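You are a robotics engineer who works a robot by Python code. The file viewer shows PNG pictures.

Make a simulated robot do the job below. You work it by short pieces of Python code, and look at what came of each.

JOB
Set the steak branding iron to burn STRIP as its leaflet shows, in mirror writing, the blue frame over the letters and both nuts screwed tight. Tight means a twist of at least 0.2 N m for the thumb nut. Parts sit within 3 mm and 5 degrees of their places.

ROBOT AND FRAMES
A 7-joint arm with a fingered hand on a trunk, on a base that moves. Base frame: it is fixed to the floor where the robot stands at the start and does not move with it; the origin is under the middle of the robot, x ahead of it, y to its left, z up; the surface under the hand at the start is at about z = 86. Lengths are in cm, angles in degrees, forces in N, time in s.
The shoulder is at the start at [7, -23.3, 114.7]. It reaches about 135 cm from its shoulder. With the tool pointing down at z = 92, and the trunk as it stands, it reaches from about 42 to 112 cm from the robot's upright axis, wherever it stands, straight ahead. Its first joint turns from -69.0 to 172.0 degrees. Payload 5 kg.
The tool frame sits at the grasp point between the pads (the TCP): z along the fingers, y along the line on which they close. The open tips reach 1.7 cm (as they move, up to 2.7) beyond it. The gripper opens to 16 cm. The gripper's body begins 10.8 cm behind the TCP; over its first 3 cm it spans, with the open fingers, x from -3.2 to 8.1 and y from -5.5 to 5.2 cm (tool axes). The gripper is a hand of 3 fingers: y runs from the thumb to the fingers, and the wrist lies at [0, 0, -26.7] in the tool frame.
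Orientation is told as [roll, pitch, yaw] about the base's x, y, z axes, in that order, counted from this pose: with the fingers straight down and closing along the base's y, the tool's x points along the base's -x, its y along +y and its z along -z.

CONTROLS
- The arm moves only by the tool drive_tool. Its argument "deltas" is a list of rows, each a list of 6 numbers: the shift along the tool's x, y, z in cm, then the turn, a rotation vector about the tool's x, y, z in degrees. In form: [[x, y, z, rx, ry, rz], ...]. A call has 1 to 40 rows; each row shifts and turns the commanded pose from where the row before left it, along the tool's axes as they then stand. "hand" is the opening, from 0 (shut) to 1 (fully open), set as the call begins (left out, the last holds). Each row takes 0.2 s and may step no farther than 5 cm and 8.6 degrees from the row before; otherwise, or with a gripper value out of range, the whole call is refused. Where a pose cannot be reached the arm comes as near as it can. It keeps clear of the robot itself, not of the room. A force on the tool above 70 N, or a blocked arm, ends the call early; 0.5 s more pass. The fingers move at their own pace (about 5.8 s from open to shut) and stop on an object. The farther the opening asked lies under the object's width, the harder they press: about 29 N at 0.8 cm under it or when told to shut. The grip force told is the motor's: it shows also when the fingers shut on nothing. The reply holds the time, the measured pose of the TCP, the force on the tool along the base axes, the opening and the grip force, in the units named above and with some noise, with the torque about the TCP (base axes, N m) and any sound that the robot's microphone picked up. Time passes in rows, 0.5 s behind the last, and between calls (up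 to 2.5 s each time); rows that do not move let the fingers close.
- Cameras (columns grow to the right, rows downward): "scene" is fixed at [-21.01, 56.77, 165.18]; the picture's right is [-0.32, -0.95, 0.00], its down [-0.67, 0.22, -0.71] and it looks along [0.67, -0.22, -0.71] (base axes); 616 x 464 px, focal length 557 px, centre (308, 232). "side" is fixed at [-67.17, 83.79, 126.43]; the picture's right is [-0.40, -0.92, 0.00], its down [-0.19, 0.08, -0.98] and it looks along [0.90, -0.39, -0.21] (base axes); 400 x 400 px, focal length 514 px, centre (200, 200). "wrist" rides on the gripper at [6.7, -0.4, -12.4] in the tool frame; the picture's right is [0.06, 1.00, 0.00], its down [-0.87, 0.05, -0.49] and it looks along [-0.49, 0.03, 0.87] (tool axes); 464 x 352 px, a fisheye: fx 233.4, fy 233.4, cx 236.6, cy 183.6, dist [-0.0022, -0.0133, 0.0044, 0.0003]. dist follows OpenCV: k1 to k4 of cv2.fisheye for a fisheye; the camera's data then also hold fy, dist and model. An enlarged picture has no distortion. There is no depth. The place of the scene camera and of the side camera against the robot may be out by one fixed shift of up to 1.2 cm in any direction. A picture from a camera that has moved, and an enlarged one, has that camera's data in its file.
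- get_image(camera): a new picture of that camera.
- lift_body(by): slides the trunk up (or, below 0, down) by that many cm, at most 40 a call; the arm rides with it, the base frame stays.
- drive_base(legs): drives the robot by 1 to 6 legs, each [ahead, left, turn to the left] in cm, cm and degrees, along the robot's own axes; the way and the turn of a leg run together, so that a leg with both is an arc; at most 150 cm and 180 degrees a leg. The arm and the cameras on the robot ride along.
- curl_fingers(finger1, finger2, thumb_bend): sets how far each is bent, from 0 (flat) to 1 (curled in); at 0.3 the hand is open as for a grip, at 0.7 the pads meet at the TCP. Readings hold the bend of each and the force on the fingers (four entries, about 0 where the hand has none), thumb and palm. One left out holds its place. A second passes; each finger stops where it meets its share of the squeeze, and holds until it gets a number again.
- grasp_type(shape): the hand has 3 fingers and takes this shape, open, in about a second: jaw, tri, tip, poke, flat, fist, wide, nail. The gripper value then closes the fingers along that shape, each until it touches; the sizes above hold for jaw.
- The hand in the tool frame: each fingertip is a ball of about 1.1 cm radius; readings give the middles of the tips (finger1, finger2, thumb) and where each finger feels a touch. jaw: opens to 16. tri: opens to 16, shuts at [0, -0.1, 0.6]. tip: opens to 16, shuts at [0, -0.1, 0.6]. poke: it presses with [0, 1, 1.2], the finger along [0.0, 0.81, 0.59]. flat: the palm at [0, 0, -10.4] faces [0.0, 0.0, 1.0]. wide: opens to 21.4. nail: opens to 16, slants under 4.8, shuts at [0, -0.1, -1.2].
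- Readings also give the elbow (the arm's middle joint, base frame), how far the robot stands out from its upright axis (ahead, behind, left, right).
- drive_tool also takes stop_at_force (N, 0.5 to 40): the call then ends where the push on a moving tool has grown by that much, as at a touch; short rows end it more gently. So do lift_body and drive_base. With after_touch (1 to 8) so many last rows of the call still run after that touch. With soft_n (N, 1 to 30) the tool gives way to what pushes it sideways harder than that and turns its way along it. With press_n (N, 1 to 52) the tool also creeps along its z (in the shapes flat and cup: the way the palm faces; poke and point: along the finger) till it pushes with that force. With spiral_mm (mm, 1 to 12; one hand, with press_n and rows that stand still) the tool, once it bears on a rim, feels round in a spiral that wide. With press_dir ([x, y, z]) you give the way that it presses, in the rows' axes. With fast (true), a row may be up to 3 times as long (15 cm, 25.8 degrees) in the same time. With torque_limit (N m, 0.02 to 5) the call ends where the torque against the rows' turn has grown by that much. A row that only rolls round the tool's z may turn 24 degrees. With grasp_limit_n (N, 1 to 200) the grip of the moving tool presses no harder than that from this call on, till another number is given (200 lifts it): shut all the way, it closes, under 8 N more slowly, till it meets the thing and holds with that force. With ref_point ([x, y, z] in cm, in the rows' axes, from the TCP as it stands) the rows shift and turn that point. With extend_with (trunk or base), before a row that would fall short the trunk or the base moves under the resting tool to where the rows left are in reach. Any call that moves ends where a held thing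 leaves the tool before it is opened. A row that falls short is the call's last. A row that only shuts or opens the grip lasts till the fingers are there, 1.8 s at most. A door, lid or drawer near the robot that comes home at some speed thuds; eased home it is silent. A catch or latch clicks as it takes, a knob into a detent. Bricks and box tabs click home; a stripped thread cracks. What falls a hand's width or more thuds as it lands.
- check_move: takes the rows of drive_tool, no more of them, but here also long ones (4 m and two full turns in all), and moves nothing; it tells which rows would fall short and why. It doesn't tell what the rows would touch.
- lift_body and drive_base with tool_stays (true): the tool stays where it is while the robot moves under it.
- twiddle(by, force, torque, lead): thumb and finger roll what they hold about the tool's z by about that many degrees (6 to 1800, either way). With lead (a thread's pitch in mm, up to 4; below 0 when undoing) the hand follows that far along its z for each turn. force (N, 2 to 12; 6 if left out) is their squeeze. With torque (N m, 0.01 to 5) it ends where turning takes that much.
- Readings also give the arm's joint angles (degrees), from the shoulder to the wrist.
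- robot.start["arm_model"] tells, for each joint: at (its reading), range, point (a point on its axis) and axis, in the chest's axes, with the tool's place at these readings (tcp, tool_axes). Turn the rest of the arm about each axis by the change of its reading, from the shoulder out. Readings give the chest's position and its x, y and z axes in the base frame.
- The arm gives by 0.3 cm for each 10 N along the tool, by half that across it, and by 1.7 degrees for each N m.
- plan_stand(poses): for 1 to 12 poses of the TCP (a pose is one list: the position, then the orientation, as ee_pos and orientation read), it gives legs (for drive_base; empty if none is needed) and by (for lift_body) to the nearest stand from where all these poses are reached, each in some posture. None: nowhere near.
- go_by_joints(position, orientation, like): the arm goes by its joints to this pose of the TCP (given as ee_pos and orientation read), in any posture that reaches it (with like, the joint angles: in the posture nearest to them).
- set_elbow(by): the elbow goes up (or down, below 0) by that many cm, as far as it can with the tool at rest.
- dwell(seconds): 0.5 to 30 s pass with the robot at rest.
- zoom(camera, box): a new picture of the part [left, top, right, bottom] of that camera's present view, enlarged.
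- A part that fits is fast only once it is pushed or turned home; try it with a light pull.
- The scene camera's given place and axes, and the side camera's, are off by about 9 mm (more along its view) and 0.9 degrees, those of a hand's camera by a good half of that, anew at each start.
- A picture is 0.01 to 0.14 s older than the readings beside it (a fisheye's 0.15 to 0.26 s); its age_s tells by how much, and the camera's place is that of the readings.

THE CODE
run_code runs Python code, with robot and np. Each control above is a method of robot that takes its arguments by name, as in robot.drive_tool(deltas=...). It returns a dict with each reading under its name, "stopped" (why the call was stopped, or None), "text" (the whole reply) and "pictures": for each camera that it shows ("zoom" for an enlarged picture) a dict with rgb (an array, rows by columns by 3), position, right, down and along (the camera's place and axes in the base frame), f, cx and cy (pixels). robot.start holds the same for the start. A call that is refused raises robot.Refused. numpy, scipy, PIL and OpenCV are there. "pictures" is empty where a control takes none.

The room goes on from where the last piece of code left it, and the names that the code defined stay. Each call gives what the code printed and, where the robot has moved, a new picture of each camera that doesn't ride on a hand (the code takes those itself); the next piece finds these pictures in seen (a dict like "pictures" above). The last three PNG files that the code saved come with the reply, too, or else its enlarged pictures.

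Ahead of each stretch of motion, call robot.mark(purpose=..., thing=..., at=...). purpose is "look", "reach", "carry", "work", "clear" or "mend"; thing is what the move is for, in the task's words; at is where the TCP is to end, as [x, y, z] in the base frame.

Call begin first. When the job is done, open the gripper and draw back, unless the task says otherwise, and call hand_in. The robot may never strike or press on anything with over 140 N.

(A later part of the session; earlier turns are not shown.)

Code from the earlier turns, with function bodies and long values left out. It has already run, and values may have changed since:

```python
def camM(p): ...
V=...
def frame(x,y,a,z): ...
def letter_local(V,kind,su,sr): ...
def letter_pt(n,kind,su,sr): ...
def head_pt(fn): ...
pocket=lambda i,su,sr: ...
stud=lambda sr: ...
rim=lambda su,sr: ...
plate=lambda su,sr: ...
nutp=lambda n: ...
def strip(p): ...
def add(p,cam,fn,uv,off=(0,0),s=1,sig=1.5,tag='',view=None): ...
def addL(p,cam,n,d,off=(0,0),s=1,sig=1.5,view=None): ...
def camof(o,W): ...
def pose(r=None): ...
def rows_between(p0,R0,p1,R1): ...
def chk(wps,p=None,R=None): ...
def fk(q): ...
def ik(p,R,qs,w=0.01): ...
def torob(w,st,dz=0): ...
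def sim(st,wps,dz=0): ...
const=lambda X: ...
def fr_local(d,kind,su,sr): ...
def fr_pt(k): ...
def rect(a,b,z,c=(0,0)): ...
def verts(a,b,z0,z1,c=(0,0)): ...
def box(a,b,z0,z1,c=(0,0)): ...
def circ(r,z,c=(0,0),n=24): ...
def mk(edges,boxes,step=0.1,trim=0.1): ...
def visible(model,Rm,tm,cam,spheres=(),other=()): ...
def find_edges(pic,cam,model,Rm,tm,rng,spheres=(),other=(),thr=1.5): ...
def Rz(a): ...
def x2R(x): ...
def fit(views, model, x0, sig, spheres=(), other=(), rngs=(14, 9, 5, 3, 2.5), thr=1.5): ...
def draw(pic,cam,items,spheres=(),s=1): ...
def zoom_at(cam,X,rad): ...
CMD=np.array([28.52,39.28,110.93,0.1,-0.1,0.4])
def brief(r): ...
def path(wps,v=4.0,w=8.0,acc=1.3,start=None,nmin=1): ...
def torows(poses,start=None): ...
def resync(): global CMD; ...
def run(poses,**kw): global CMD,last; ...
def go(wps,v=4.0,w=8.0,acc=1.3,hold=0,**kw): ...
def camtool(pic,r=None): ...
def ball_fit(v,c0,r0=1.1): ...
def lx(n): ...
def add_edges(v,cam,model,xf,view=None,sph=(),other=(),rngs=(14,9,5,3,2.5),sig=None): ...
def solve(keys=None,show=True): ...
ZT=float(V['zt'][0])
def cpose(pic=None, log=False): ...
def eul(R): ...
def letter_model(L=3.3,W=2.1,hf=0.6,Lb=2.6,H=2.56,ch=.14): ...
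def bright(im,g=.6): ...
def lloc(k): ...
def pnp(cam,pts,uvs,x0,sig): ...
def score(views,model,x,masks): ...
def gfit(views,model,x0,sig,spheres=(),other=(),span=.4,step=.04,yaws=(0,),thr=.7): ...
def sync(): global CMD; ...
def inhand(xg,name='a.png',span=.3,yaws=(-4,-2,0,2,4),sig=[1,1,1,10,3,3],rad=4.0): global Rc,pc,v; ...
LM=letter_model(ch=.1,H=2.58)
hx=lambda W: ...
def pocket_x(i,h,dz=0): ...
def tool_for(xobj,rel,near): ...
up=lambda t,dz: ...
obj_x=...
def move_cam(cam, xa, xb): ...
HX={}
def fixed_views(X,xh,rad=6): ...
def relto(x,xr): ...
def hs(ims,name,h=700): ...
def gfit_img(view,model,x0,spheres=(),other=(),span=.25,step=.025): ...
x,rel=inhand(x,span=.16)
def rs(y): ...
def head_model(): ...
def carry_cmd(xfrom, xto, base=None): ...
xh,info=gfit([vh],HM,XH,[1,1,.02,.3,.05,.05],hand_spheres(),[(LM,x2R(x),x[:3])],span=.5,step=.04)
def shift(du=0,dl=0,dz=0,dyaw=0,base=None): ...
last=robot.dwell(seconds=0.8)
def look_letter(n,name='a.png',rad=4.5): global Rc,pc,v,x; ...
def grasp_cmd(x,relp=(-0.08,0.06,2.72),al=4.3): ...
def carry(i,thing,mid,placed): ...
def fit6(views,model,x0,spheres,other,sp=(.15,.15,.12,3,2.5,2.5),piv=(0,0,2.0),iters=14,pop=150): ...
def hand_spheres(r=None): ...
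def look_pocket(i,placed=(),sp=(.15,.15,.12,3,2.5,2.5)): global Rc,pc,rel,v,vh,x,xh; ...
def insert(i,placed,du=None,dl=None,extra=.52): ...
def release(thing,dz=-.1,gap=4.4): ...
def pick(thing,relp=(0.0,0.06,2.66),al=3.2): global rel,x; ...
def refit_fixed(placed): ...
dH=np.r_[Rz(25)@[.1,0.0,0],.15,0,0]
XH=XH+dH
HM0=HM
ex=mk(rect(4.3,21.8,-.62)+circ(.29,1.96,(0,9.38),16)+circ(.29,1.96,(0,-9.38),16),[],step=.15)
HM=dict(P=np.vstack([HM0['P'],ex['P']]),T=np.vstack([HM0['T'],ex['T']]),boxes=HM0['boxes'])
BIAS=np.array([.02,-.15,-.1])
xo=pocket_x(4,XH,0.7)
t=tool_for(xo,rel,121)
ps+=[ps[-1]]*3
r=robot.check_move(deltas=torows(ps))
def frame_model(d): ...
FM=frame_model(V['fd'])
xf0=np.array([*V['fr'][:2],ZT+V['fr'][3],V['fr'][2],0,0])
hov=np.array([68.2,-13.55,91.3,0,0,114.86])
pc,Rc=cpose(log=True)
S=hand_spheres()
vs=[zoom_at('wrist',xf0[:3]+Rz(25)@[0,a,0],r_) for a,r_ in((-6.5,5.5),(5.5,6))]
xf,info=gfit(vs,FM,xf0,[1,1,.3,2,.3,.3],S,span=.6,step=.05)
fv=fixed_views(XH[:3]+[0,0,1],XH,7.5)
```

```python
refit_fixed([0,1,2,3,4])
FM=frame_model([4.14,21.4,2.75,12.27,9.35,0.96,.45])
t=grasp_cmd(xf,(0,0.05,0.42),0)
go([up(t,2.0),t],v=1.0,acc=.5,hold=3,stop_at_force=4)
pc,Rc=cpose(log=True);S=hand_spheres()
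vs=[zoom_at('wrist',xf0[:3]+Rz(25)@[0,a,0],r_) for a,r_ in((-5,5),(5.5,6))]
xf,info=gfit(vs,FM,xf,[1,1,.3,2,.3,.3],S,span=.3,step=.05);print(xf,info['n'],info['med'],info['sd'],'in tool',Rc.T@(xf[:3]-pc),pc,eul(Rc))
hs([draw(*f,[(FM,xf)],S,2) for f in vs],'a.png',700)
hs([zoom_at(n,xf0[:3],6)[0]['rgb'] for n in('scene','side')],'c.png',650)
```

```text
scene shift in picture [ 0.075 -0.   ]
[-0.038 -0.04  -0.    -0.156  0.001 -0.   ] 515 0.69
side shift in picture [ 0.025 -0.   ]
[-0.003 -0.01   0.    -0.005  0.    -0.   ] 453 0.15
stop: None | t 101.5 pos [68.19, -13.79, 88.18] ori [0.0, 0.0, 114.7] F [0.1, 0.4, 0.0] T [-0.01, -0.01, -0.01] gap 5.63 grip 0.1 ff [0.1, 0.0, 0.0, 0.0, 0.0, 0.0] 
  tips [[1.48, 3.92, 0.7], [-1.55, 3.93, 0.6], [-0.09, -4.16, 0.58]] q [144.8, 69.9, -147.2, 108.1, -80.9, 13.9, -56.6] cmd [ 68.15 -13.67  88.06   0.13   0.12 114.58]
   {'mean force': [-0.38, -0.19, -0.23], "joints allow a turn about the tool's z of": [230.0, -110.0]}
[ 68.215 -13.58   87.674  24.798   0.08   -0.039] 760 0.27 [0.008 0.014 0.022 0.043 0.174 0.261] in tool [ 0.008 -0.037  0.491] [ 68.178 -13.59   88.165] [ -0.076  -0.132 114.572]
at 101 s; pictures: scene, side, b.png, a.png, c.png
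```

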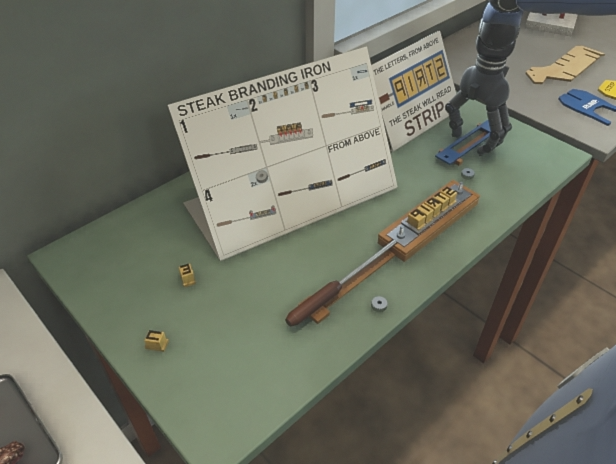

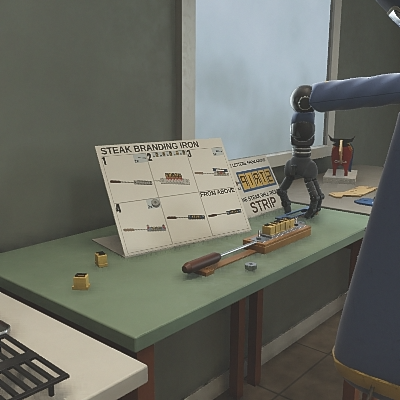

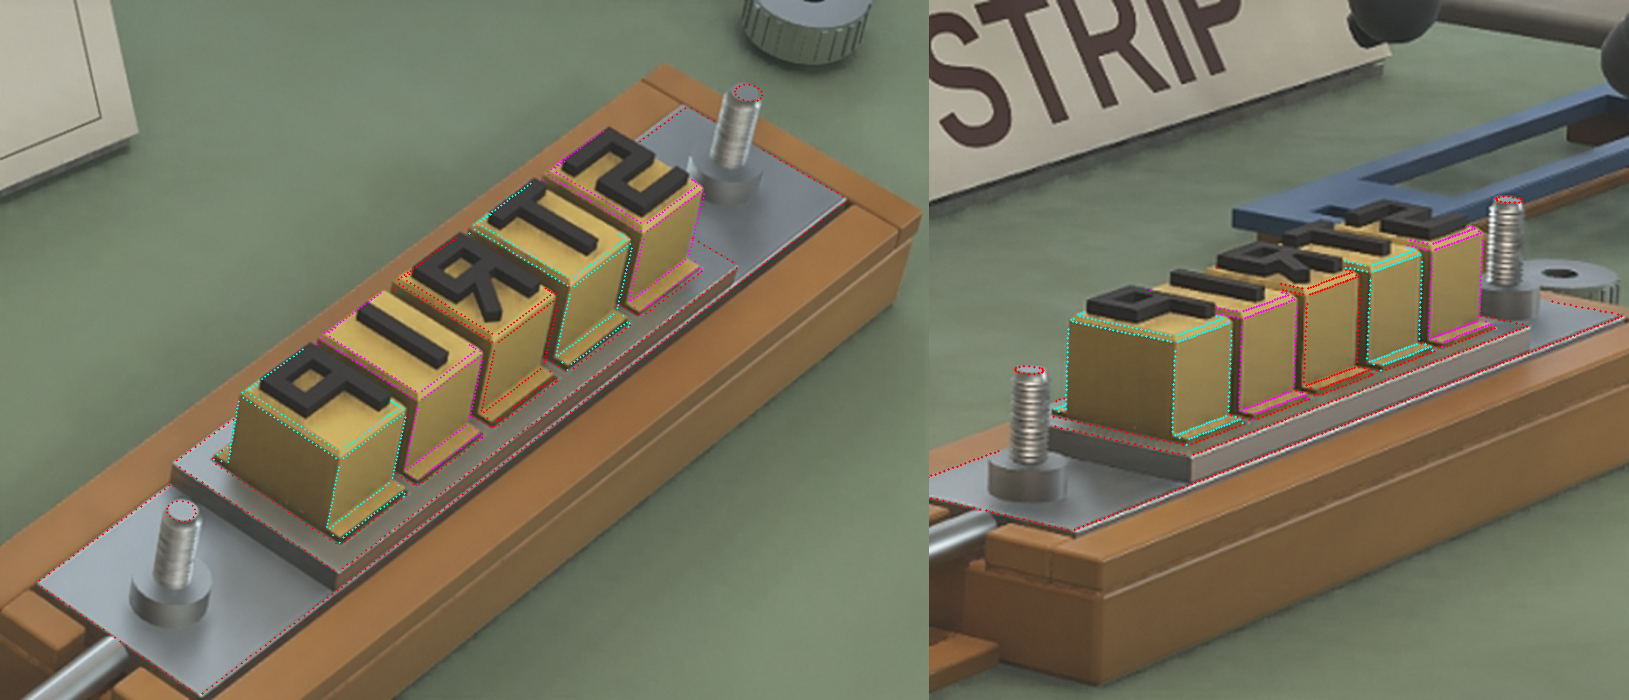

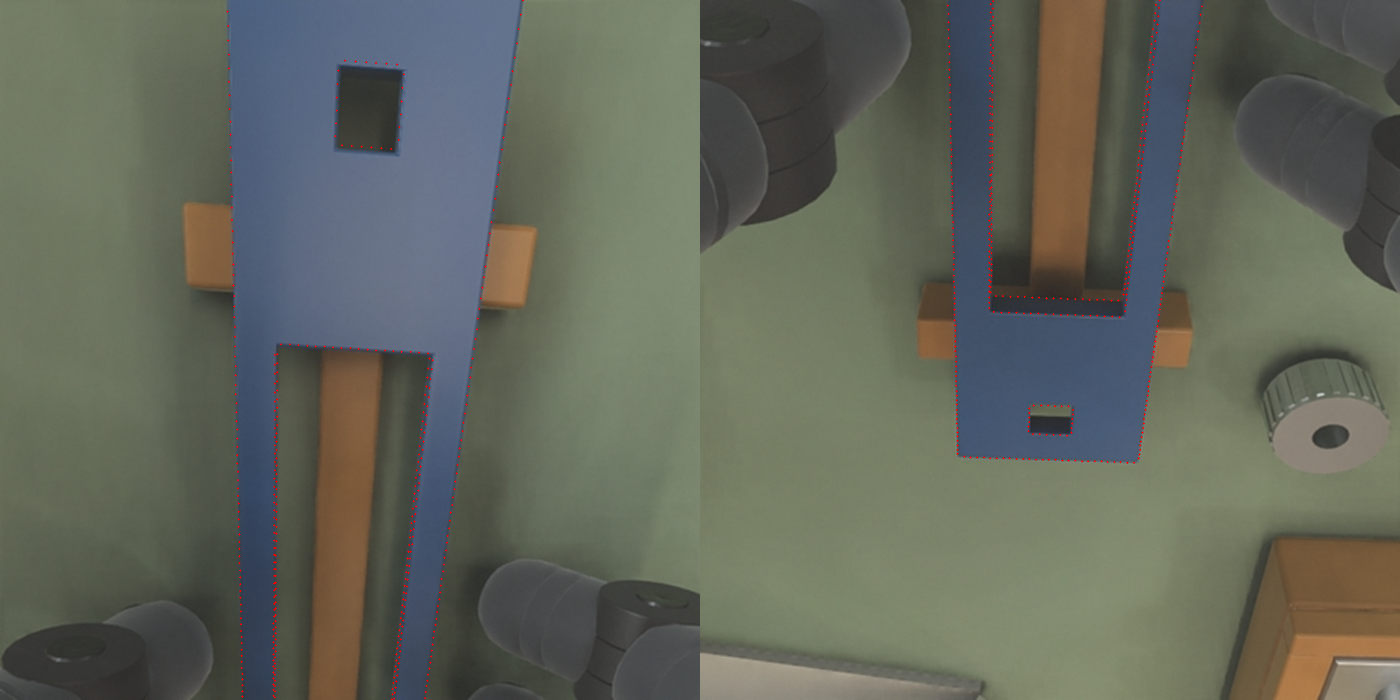

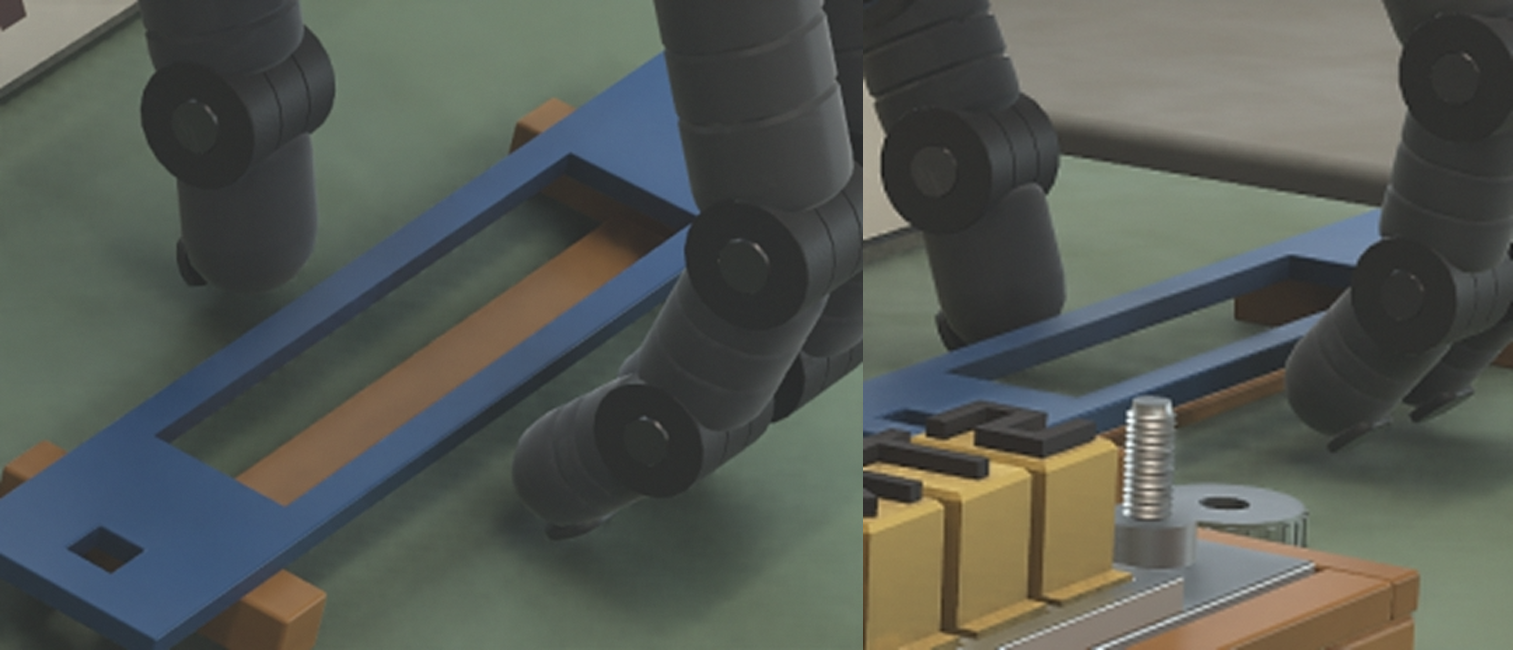

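```python
t=up(CMD,-.08)+[.04,.02,0,0,0,.15]
run([t]*6,hand=0,grasp_limit_n=12)
def look_frame(x0,other=(),span=.2):
    global pc,Rc,xf,relf,vs,S
    pc,Rc=cpose(log=True);S=hand_spheres()
    if x0 is None: x0=obj_x(relf,pc,Rc)
    vs=[zoom_at('wrist',x0[:3]+Rz(25)@[0,a,0],r_) for a,r_ in((-5,5),(4.5,6))]
    xf,info=gfit(vs,FM,x0,[1,1,.3,2,2,2],S,other,span=span,step=.05,yaws=(-1.5,-1,-.5,0,.5,1,1.5));relf=(Rc.T@(xf[:3]-pc),Rc.T@x2R(xf))
    print('frame',xf,info['n'],info['med'],info['sd'],'in tool',relf[0],'tool',pc,eul(Rc))
    hs([draw(*f,[(FM,xf)],S,2) for f in vs],'a.png',700)
FM=frame_model([4.14,21.4,2.75,12.27,9.32,0.96,.45])
look_frame(xf)
```

```text
stop: None | t 103.0 pos [68.25, -13.63, 88.15] ori [0.0, 0.0, 114.7] F [0.3, 0.3, -0.4] T [-0.02, 0.01, 0.03] gap 3.76 grip 12.1 ff [5.8, 5.3, 0.0, 0.1, 11.4, 0.0] 
  tips [[1.43, 3.0, 0.59], [-1.57, 2.97, 0.57], [-0.05, -2.99, 0.52]] q [144.6, 69.9, -147.2, 108.0, -80.8, 13.9, -56.7] cmd [ 68.19 -13.65  87.98   0.13   0.12 114.73]
   {'mean force': [0.28, 0.11, 0.07], 'touch': [[1.47, 2.18, 0.64], [-1.55, 2.17, 0.57], [-0.01, -2.01, 0.41]], "joints allow a turn about the tool's z of": [230.0, -110.0]}
frame [ 68.152 -13.741  87.652  24.862   0.507  -0.529] 751 0.3 [0.008 0.012 0.019 0.044 0.325 0.668] in tool [-0.027  0.133  0.397] tool [ 68.285 -13.711  88.048] [  0.104  -0.114 114.65 ]
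at 103 s; pictures: scene, side, a.png
```

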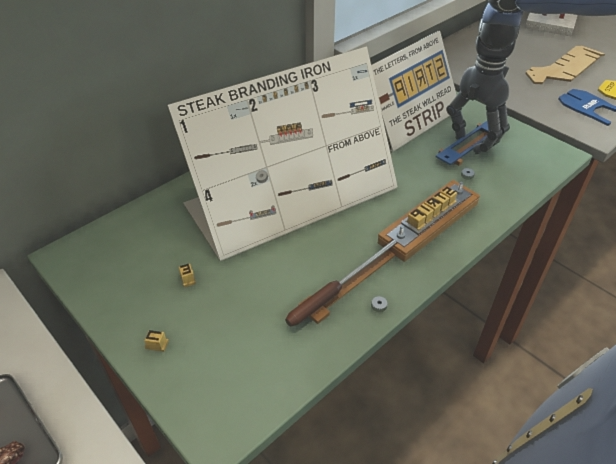

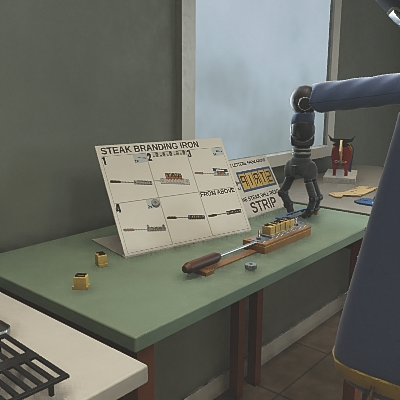

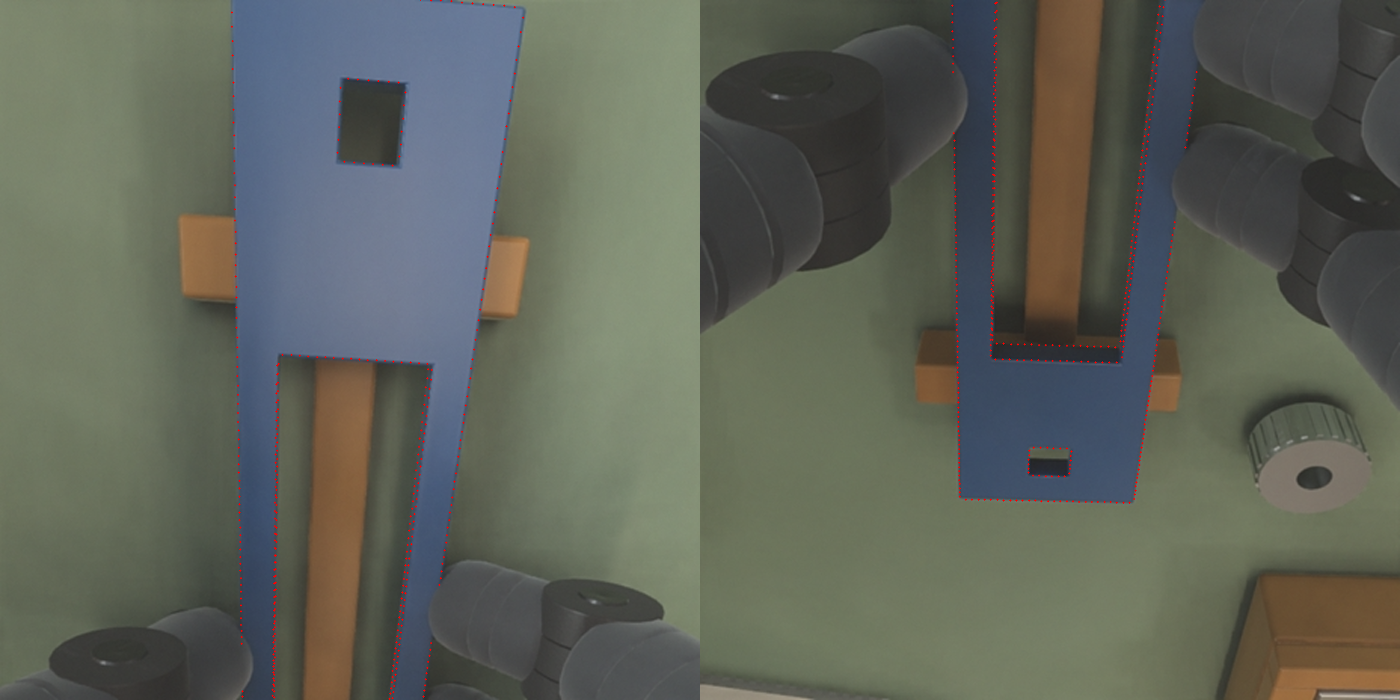

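```python
def merge(parts):
    return dict(P=np.vstack([m['P']+o for m,o in parts]),T=np.vstack([m['T'] for m,o in parts]),boxes=[(lo+o,hi+o) for m,o in parts for lo,hi in m['boxes']])
AMD=merge([(HM,np.zeros(3))]+[(LM,np.array([0,(2-i)*2.5,-.5])) for i in range(5)])
t=tool_for(XH+[0,0,3.55,0,0,0],relf,115);t[:3]+=[.05,-.25,-.08];t[3:5]=0;print(t)
ps=list(path([up(CMD,3),[63.5,-9,94.6,0,0,114.7],t+[2.2,-2.2,2.0,0,0,0],up(t,1.0),t],v=3,acc=.6));ps+=[ps[-1]]*3
r=robot.check_move(deltas=torows(ps));print(len(ps),r['text'].split('\n')[0])
def look_over():
    global xh,vhs,fv
    look_frame(None,span=.15)
    oth=[(FM,x2R(xf),xf[:3])]
    xh,info=gfit(vs,AMD,XH,[1,1,.1,.5,.2,.2],S,oth,span=.6,step=.05)
    print('head',relto(xh,XH),info['n'],info['med'],info['sd'],'\nOFFSET',relto(xf,xh))
    hs([draw(*f,[(FM,xf),(AMD,xh)],S,2) for f in vs],'a.png',850)
    fv=fixed_views(XH[:3]+[0,0,2],xh,8);hs([draw(*f,[(FM,xf),(AMD,xh)],S,2) for f in fv],'b.png',750)
    print('fixed cams: frame',[gfit_img(f,FM,xf,S,[(AMD,x2R(xh),xh[:3])]) for f in fv],'head',[gfit_img(f,AMD,xh,S,oth) for f in fv])
if 'every row' in r['text']:
    robot.mark(purpose='carry',thing='blue frame',at=[float(a) for a in up(t,-2.9)[:3]]);run(ps);look_over()
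```

```text
[ 47.513   7.59   93.262   0.      0.    114.678]
20 every row is in reach
stop: None | t 107.1 pos [47.49, 7.69, 93.46] ori [0.0, 0.0, 114.7] F [0.9, -1.0, -3.5] T [-0.01, 0.0, 0.02] gap 3.74 grip 11.9 ff [5.7, 5.5, 0.0, 0.1, 11.3, 0.0] 
  tips [[1.43, 3.0, 0.59], [-1.57, 2.97, 0.57], [-0.05, -2.99, 0.52]] q [142.4, 54.2, -134.2, 135.3, -71.1, 20.3, -14.1] cmd [ 47.51   7.59  93.26   0.     0.   114.68]
   {'mean force': [-0.03, 0.13, -2.51], 'touch': [[1.46, 2.15, 0.6], [-1.5, 2.11, 0.63], [-0.04, -2.15, 0.49]], "joints allow a turn about the tool's z of": [180.0, -150.0]}
frame [47.395  7.481 93.177 24.652  0.305 -0.639] 795 0.4 [0.008 0.013 0.016 0.046 0.307 0.659] in tool [-0.029  0.144  0.386] tool [47.538  7.514 93.563] [  0.035  -0.097 114.555]
head [-0.316 -0.367  0.013  0.433 -0.029  0.055] 1070 0.63 [0.009 0.012 0.026 0.093 0.17  0.174] 
OFFSET [ 0.239  0.04   3.768 -0.672  0.031 -0.763]
fixed cams: frame [array([0.175, 0.2  ]), array([0.25, 0.15])] head [array([0.05 , 0.025]), array([-0., -0.])]
at 107 s; pictures: scene, side, a.png, b.png
```

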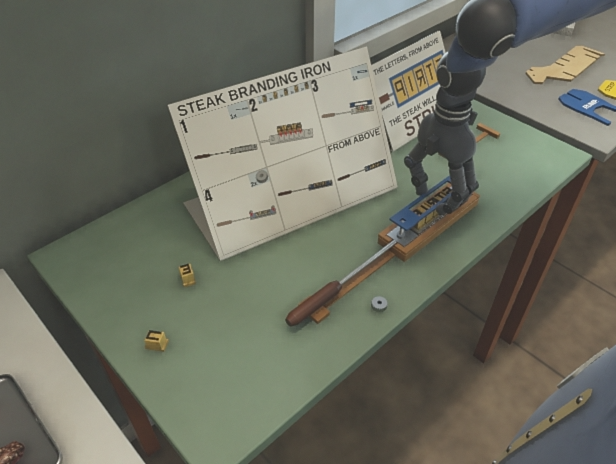

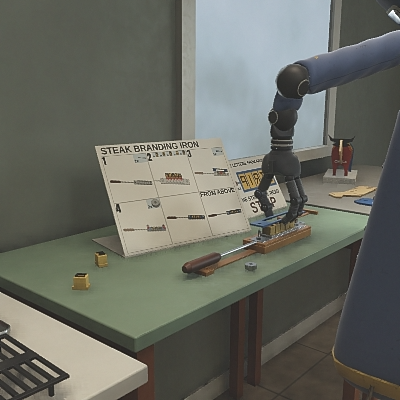

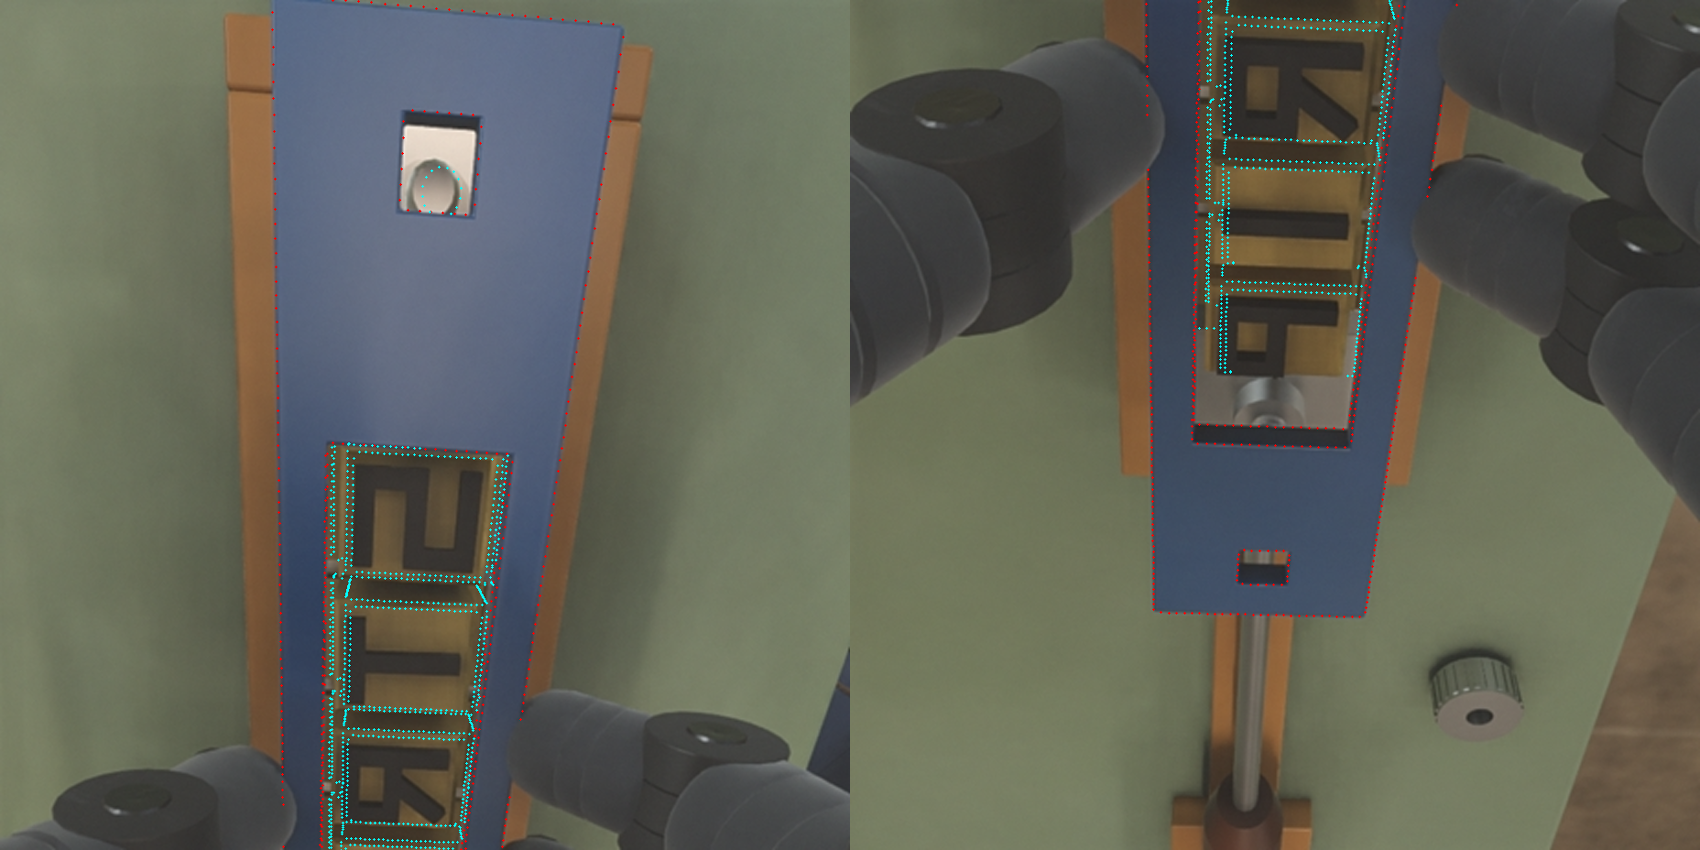

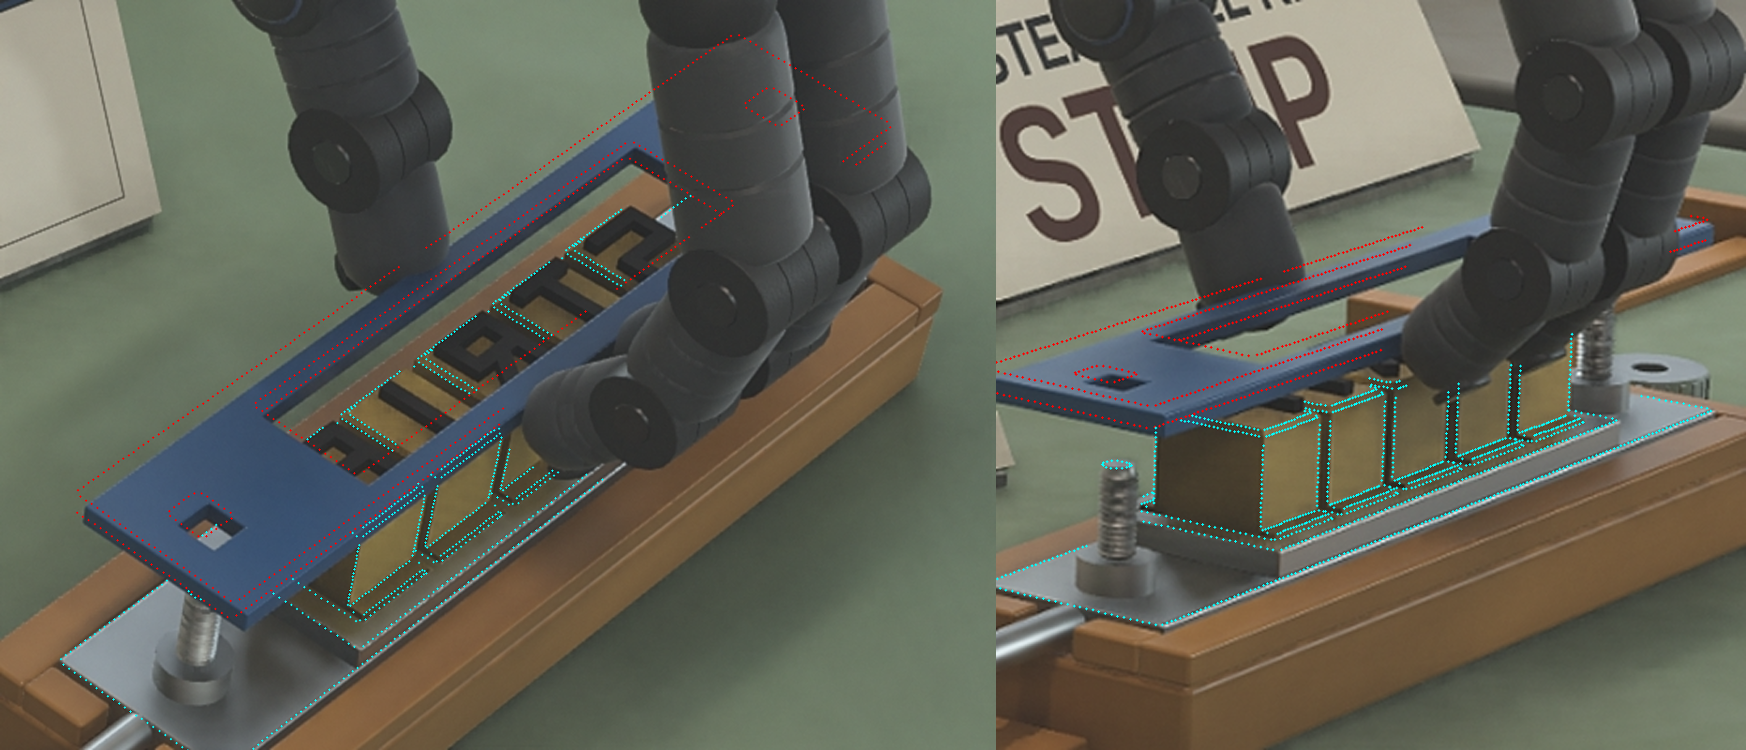

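```python
def hand_spheres(r=None):
    r=r or last;p,R=pose(r);S=[]
    for j,t_ in enumerate(r['fingertips']):
        a=np.radians(np.interp(abs(t_[1]),[1.1,3.2,9],[52,42,-5] if j<2 else [36,22,-5]));sg=np.sign(t_[1])
        k0=np.array(t_);k1=k0+2.8*np.array([0,sg*np.sin(a),-np.cos(a)]);k3=np.array([t_[0],sg*3.6,-11]);k2=np.array([t_[0],k1[1]+sg*.6,k1[2]-3.8])
        for f in np.linspace(0,1,7): S.append((p+R@(k0+(k1-k0)*f),(1.03 if j<2 else 1.18) if f<.7 else 1.65))
        for A,B in((k1,k2),(k2,k3)):
            for f in np.linspace(0,1,6): S.append((p+R@(A+(B-A)*f),1.65))
    return S
def compose(xa_in,xb_in,xa_out):
    # pose of b, if a (at xa_in while b is at xb_in) stands at xa_out
    Rr=x2R(xa_out)@x2R(xa_in).T;return obj_x((xb_in[:3]-xa_in[:3],x2R(xb_in)),xa_out[:3],Rr)
def look_over(refit=True):
    global xh,fv,S
    if refit: look_frame(None,span=.15)
    S=hand_spheres();fv=fixed_views(XH[:3]+[0,0,2],XH,8.3)
    g=xf+np.r_[Rz(25)@[.05,.3,-.1],0,0,0]
    fv2=[]
    for f in fv:
        h,info=fit([f],AMD,XH,[.1,.1,.003,.3,.01,.01],S,[(FM,x2R(g),g[:3])],rngs=(3,2.5,2));print(' head in fixed',relto(h,XH),info['med']);fv2.append(h)
    hfix=np.mean(fv2,0)
    g,info=fit6(fv,FM,g,S,[(AMD,x2R(XH),XH[:3])],sp=(.15,.15,.15,.3,.3,.5),piv=(0,0,0),iters=10,pop=100)
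    print('fixed cams OFFSET',relto(g,hfix),info['n'],info['med'],info['sd'])
    oth=[(FM,x2R(xf),xf[:3])];h0=compose(g,hfix,xf)
    vz=[zoom_at('wrist',xf[:3]+Rz(25)@[0,a,-.5],r_) for a,r_ in((-6.3,4),(1.3,4.2))]
    xh,info=fit(vz,AMD,h0,[.1,.1,.05,.3,.2,.2],S,oth,rngs=(3,2.5,2),thr=.7)
    print('wrist OFFSET',relto(xf,xh),info['n'],info['med'],info['sd'])
    hs([draw(dict(f[0],rgb=bright(f[0]['rgb'],.7)),f[1],[(FM,xf),(AMD,xh)],S,2) for f in vz],'a.png',928)
    hs([draw(*f,[(FM,g),(AMD,hfix)],S,2) for f in fv],'b.png',750)
look_over(False)
```

```text
head in fixed [ 0.005 -0.025 -0.     0.026  0.001 -0.   ] 0.46
 head in fixed [ 0.05  -0.072  0.     0.03   0.001 -0.   ] 0.22
fixed cams OFFSET [ 0.003  0.092  3.653 -0.069  0.002 -0.403] 1043 0.22 [0.015 0.019 0.012 0.109 0.143 0.189]
wrist OFFSET [ 0.013  0.064  3.716 -0.182  0.044 -0.47 ] 996 0.8 [0.008 0.011 0.023 0.065 0.154 0.155]
at 107 s; pictures: a.png, b.png
```

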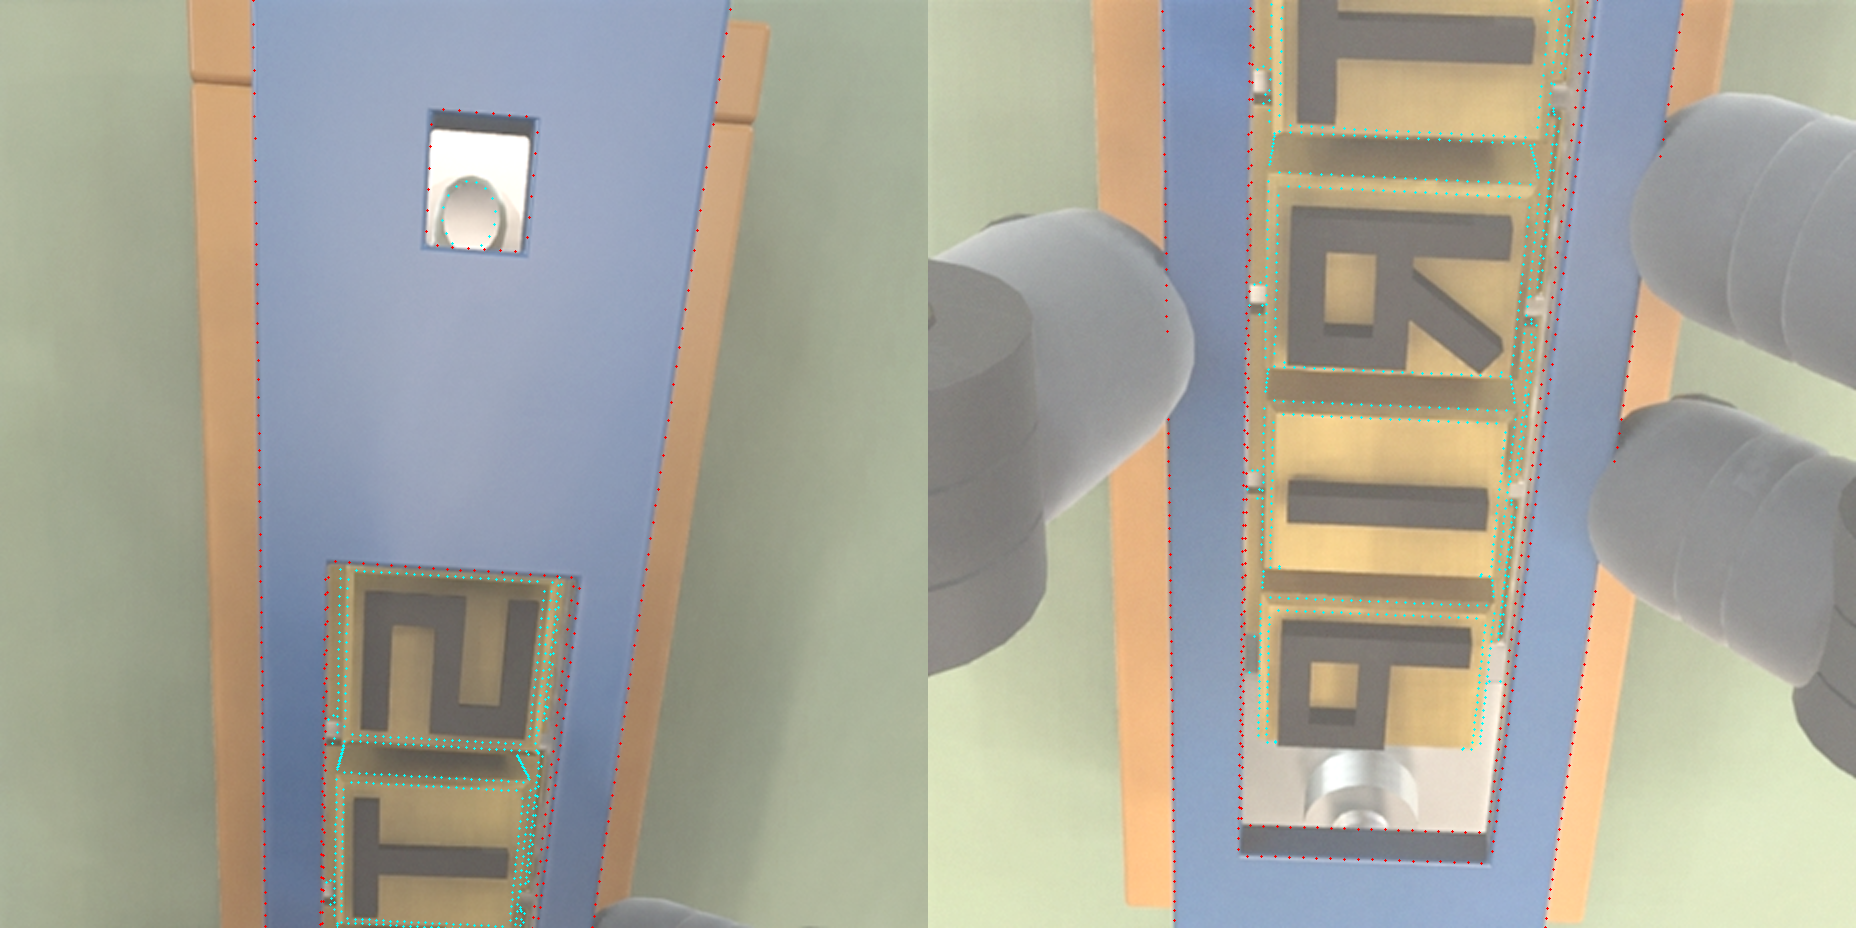

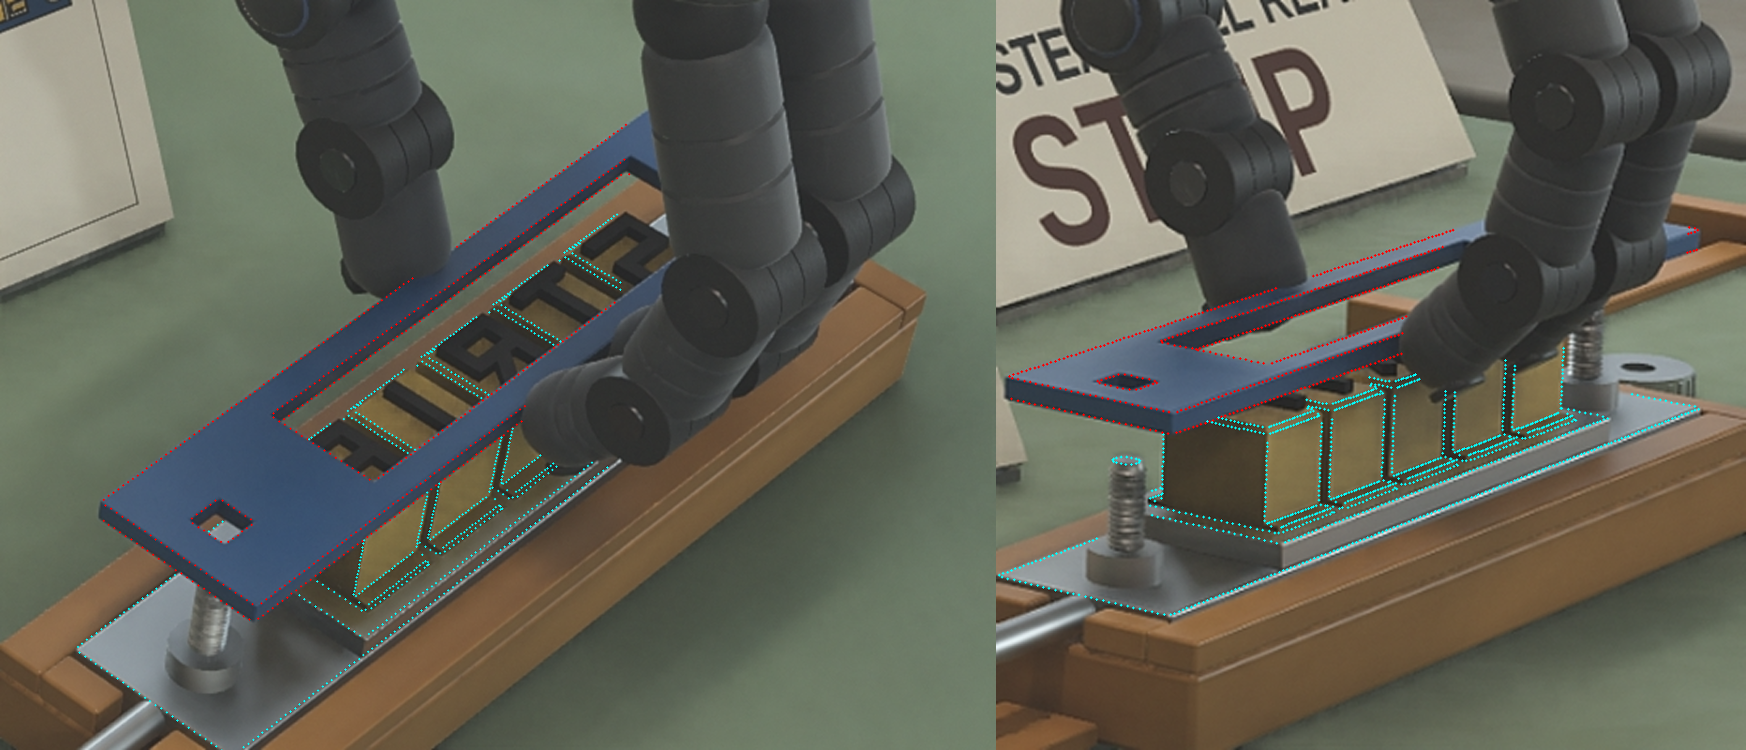

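```python
t=shift(0,-.06,0,.1)
run([up(t,-d) for d in (.2,.5,.75,.95,1.15,1.35,1.6,1.9,2.2,2.5,2.75,2.95,3.1,3.1,3.1)],stop_at_force=5)
look_over()
```

```text
stop: stopped in row 14: the force on the tool changed by as much as was asked; the commanded pose now lies on the row's line, as far along as the tool got | t 110.3 pos [47.6, 7.62, 90.56] ori [0.0, 0.0, 114.7] F [-1.2, -0.2, -0.9] T [-0.01, 0.0, 0.01] gap 3.76 grip 12.3 ff [5.8, 5.9, 0.0, 0.0, 11.9, 0.0] 
  tips [[1.43, 3.0, 0.59], [-1.57, 2.97, 0.57], [-0.05, -2.99, 0.52]] q [139.1, 54.6, -134.4, 135.7, -70.1, 16.8, -13.8] cmd [ 47.6    7.62  90.56   0.     0.   114.7 ]
   {'touch': [[1.5, 2.1, 0.65], [-1.49, 2.08, 0.57], [0.04, -2.09, 0.46]], "joints allow a turn about the tool's z of": [180.0, -150.0], 'stopped in row 14': "the force on the tool changed by as much as was asked; the commanded pose now lies on the row's line, as far along as the tool got"}
frame [47.354  7.393 90.115 24.771  0.054 -0.863] 705 0.38 [0.009 0.017 0.021 0.044 0.397 0.817] in tool [-0.044  0.139  0.353] tool [47.499  7.411 90.468] [  0.057   0.056 114.666]
 head in fixed [ 0.004 -0.028 -0.     0.01   0.001  0.   ] 0.45
 head in fixed [ 0.037 -0.066  0.    -0.055  0.    -0.   ] 0.18
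fixed cams OFFSET [-0.057  0.089  0.792  0.018 -0.285 -0.642] 586 0.27 [0.023 0.022 0.027 0.176 0.192 0.301]
wrist OFFSET [-0.019  0.052  0.806 -0.222 -0.425 -0.681] 668 0.68 [0.006 0.009 0.015 0.061 0.168 0.154]
at 110 s; pictures: scene, side, a.png, b.png
```

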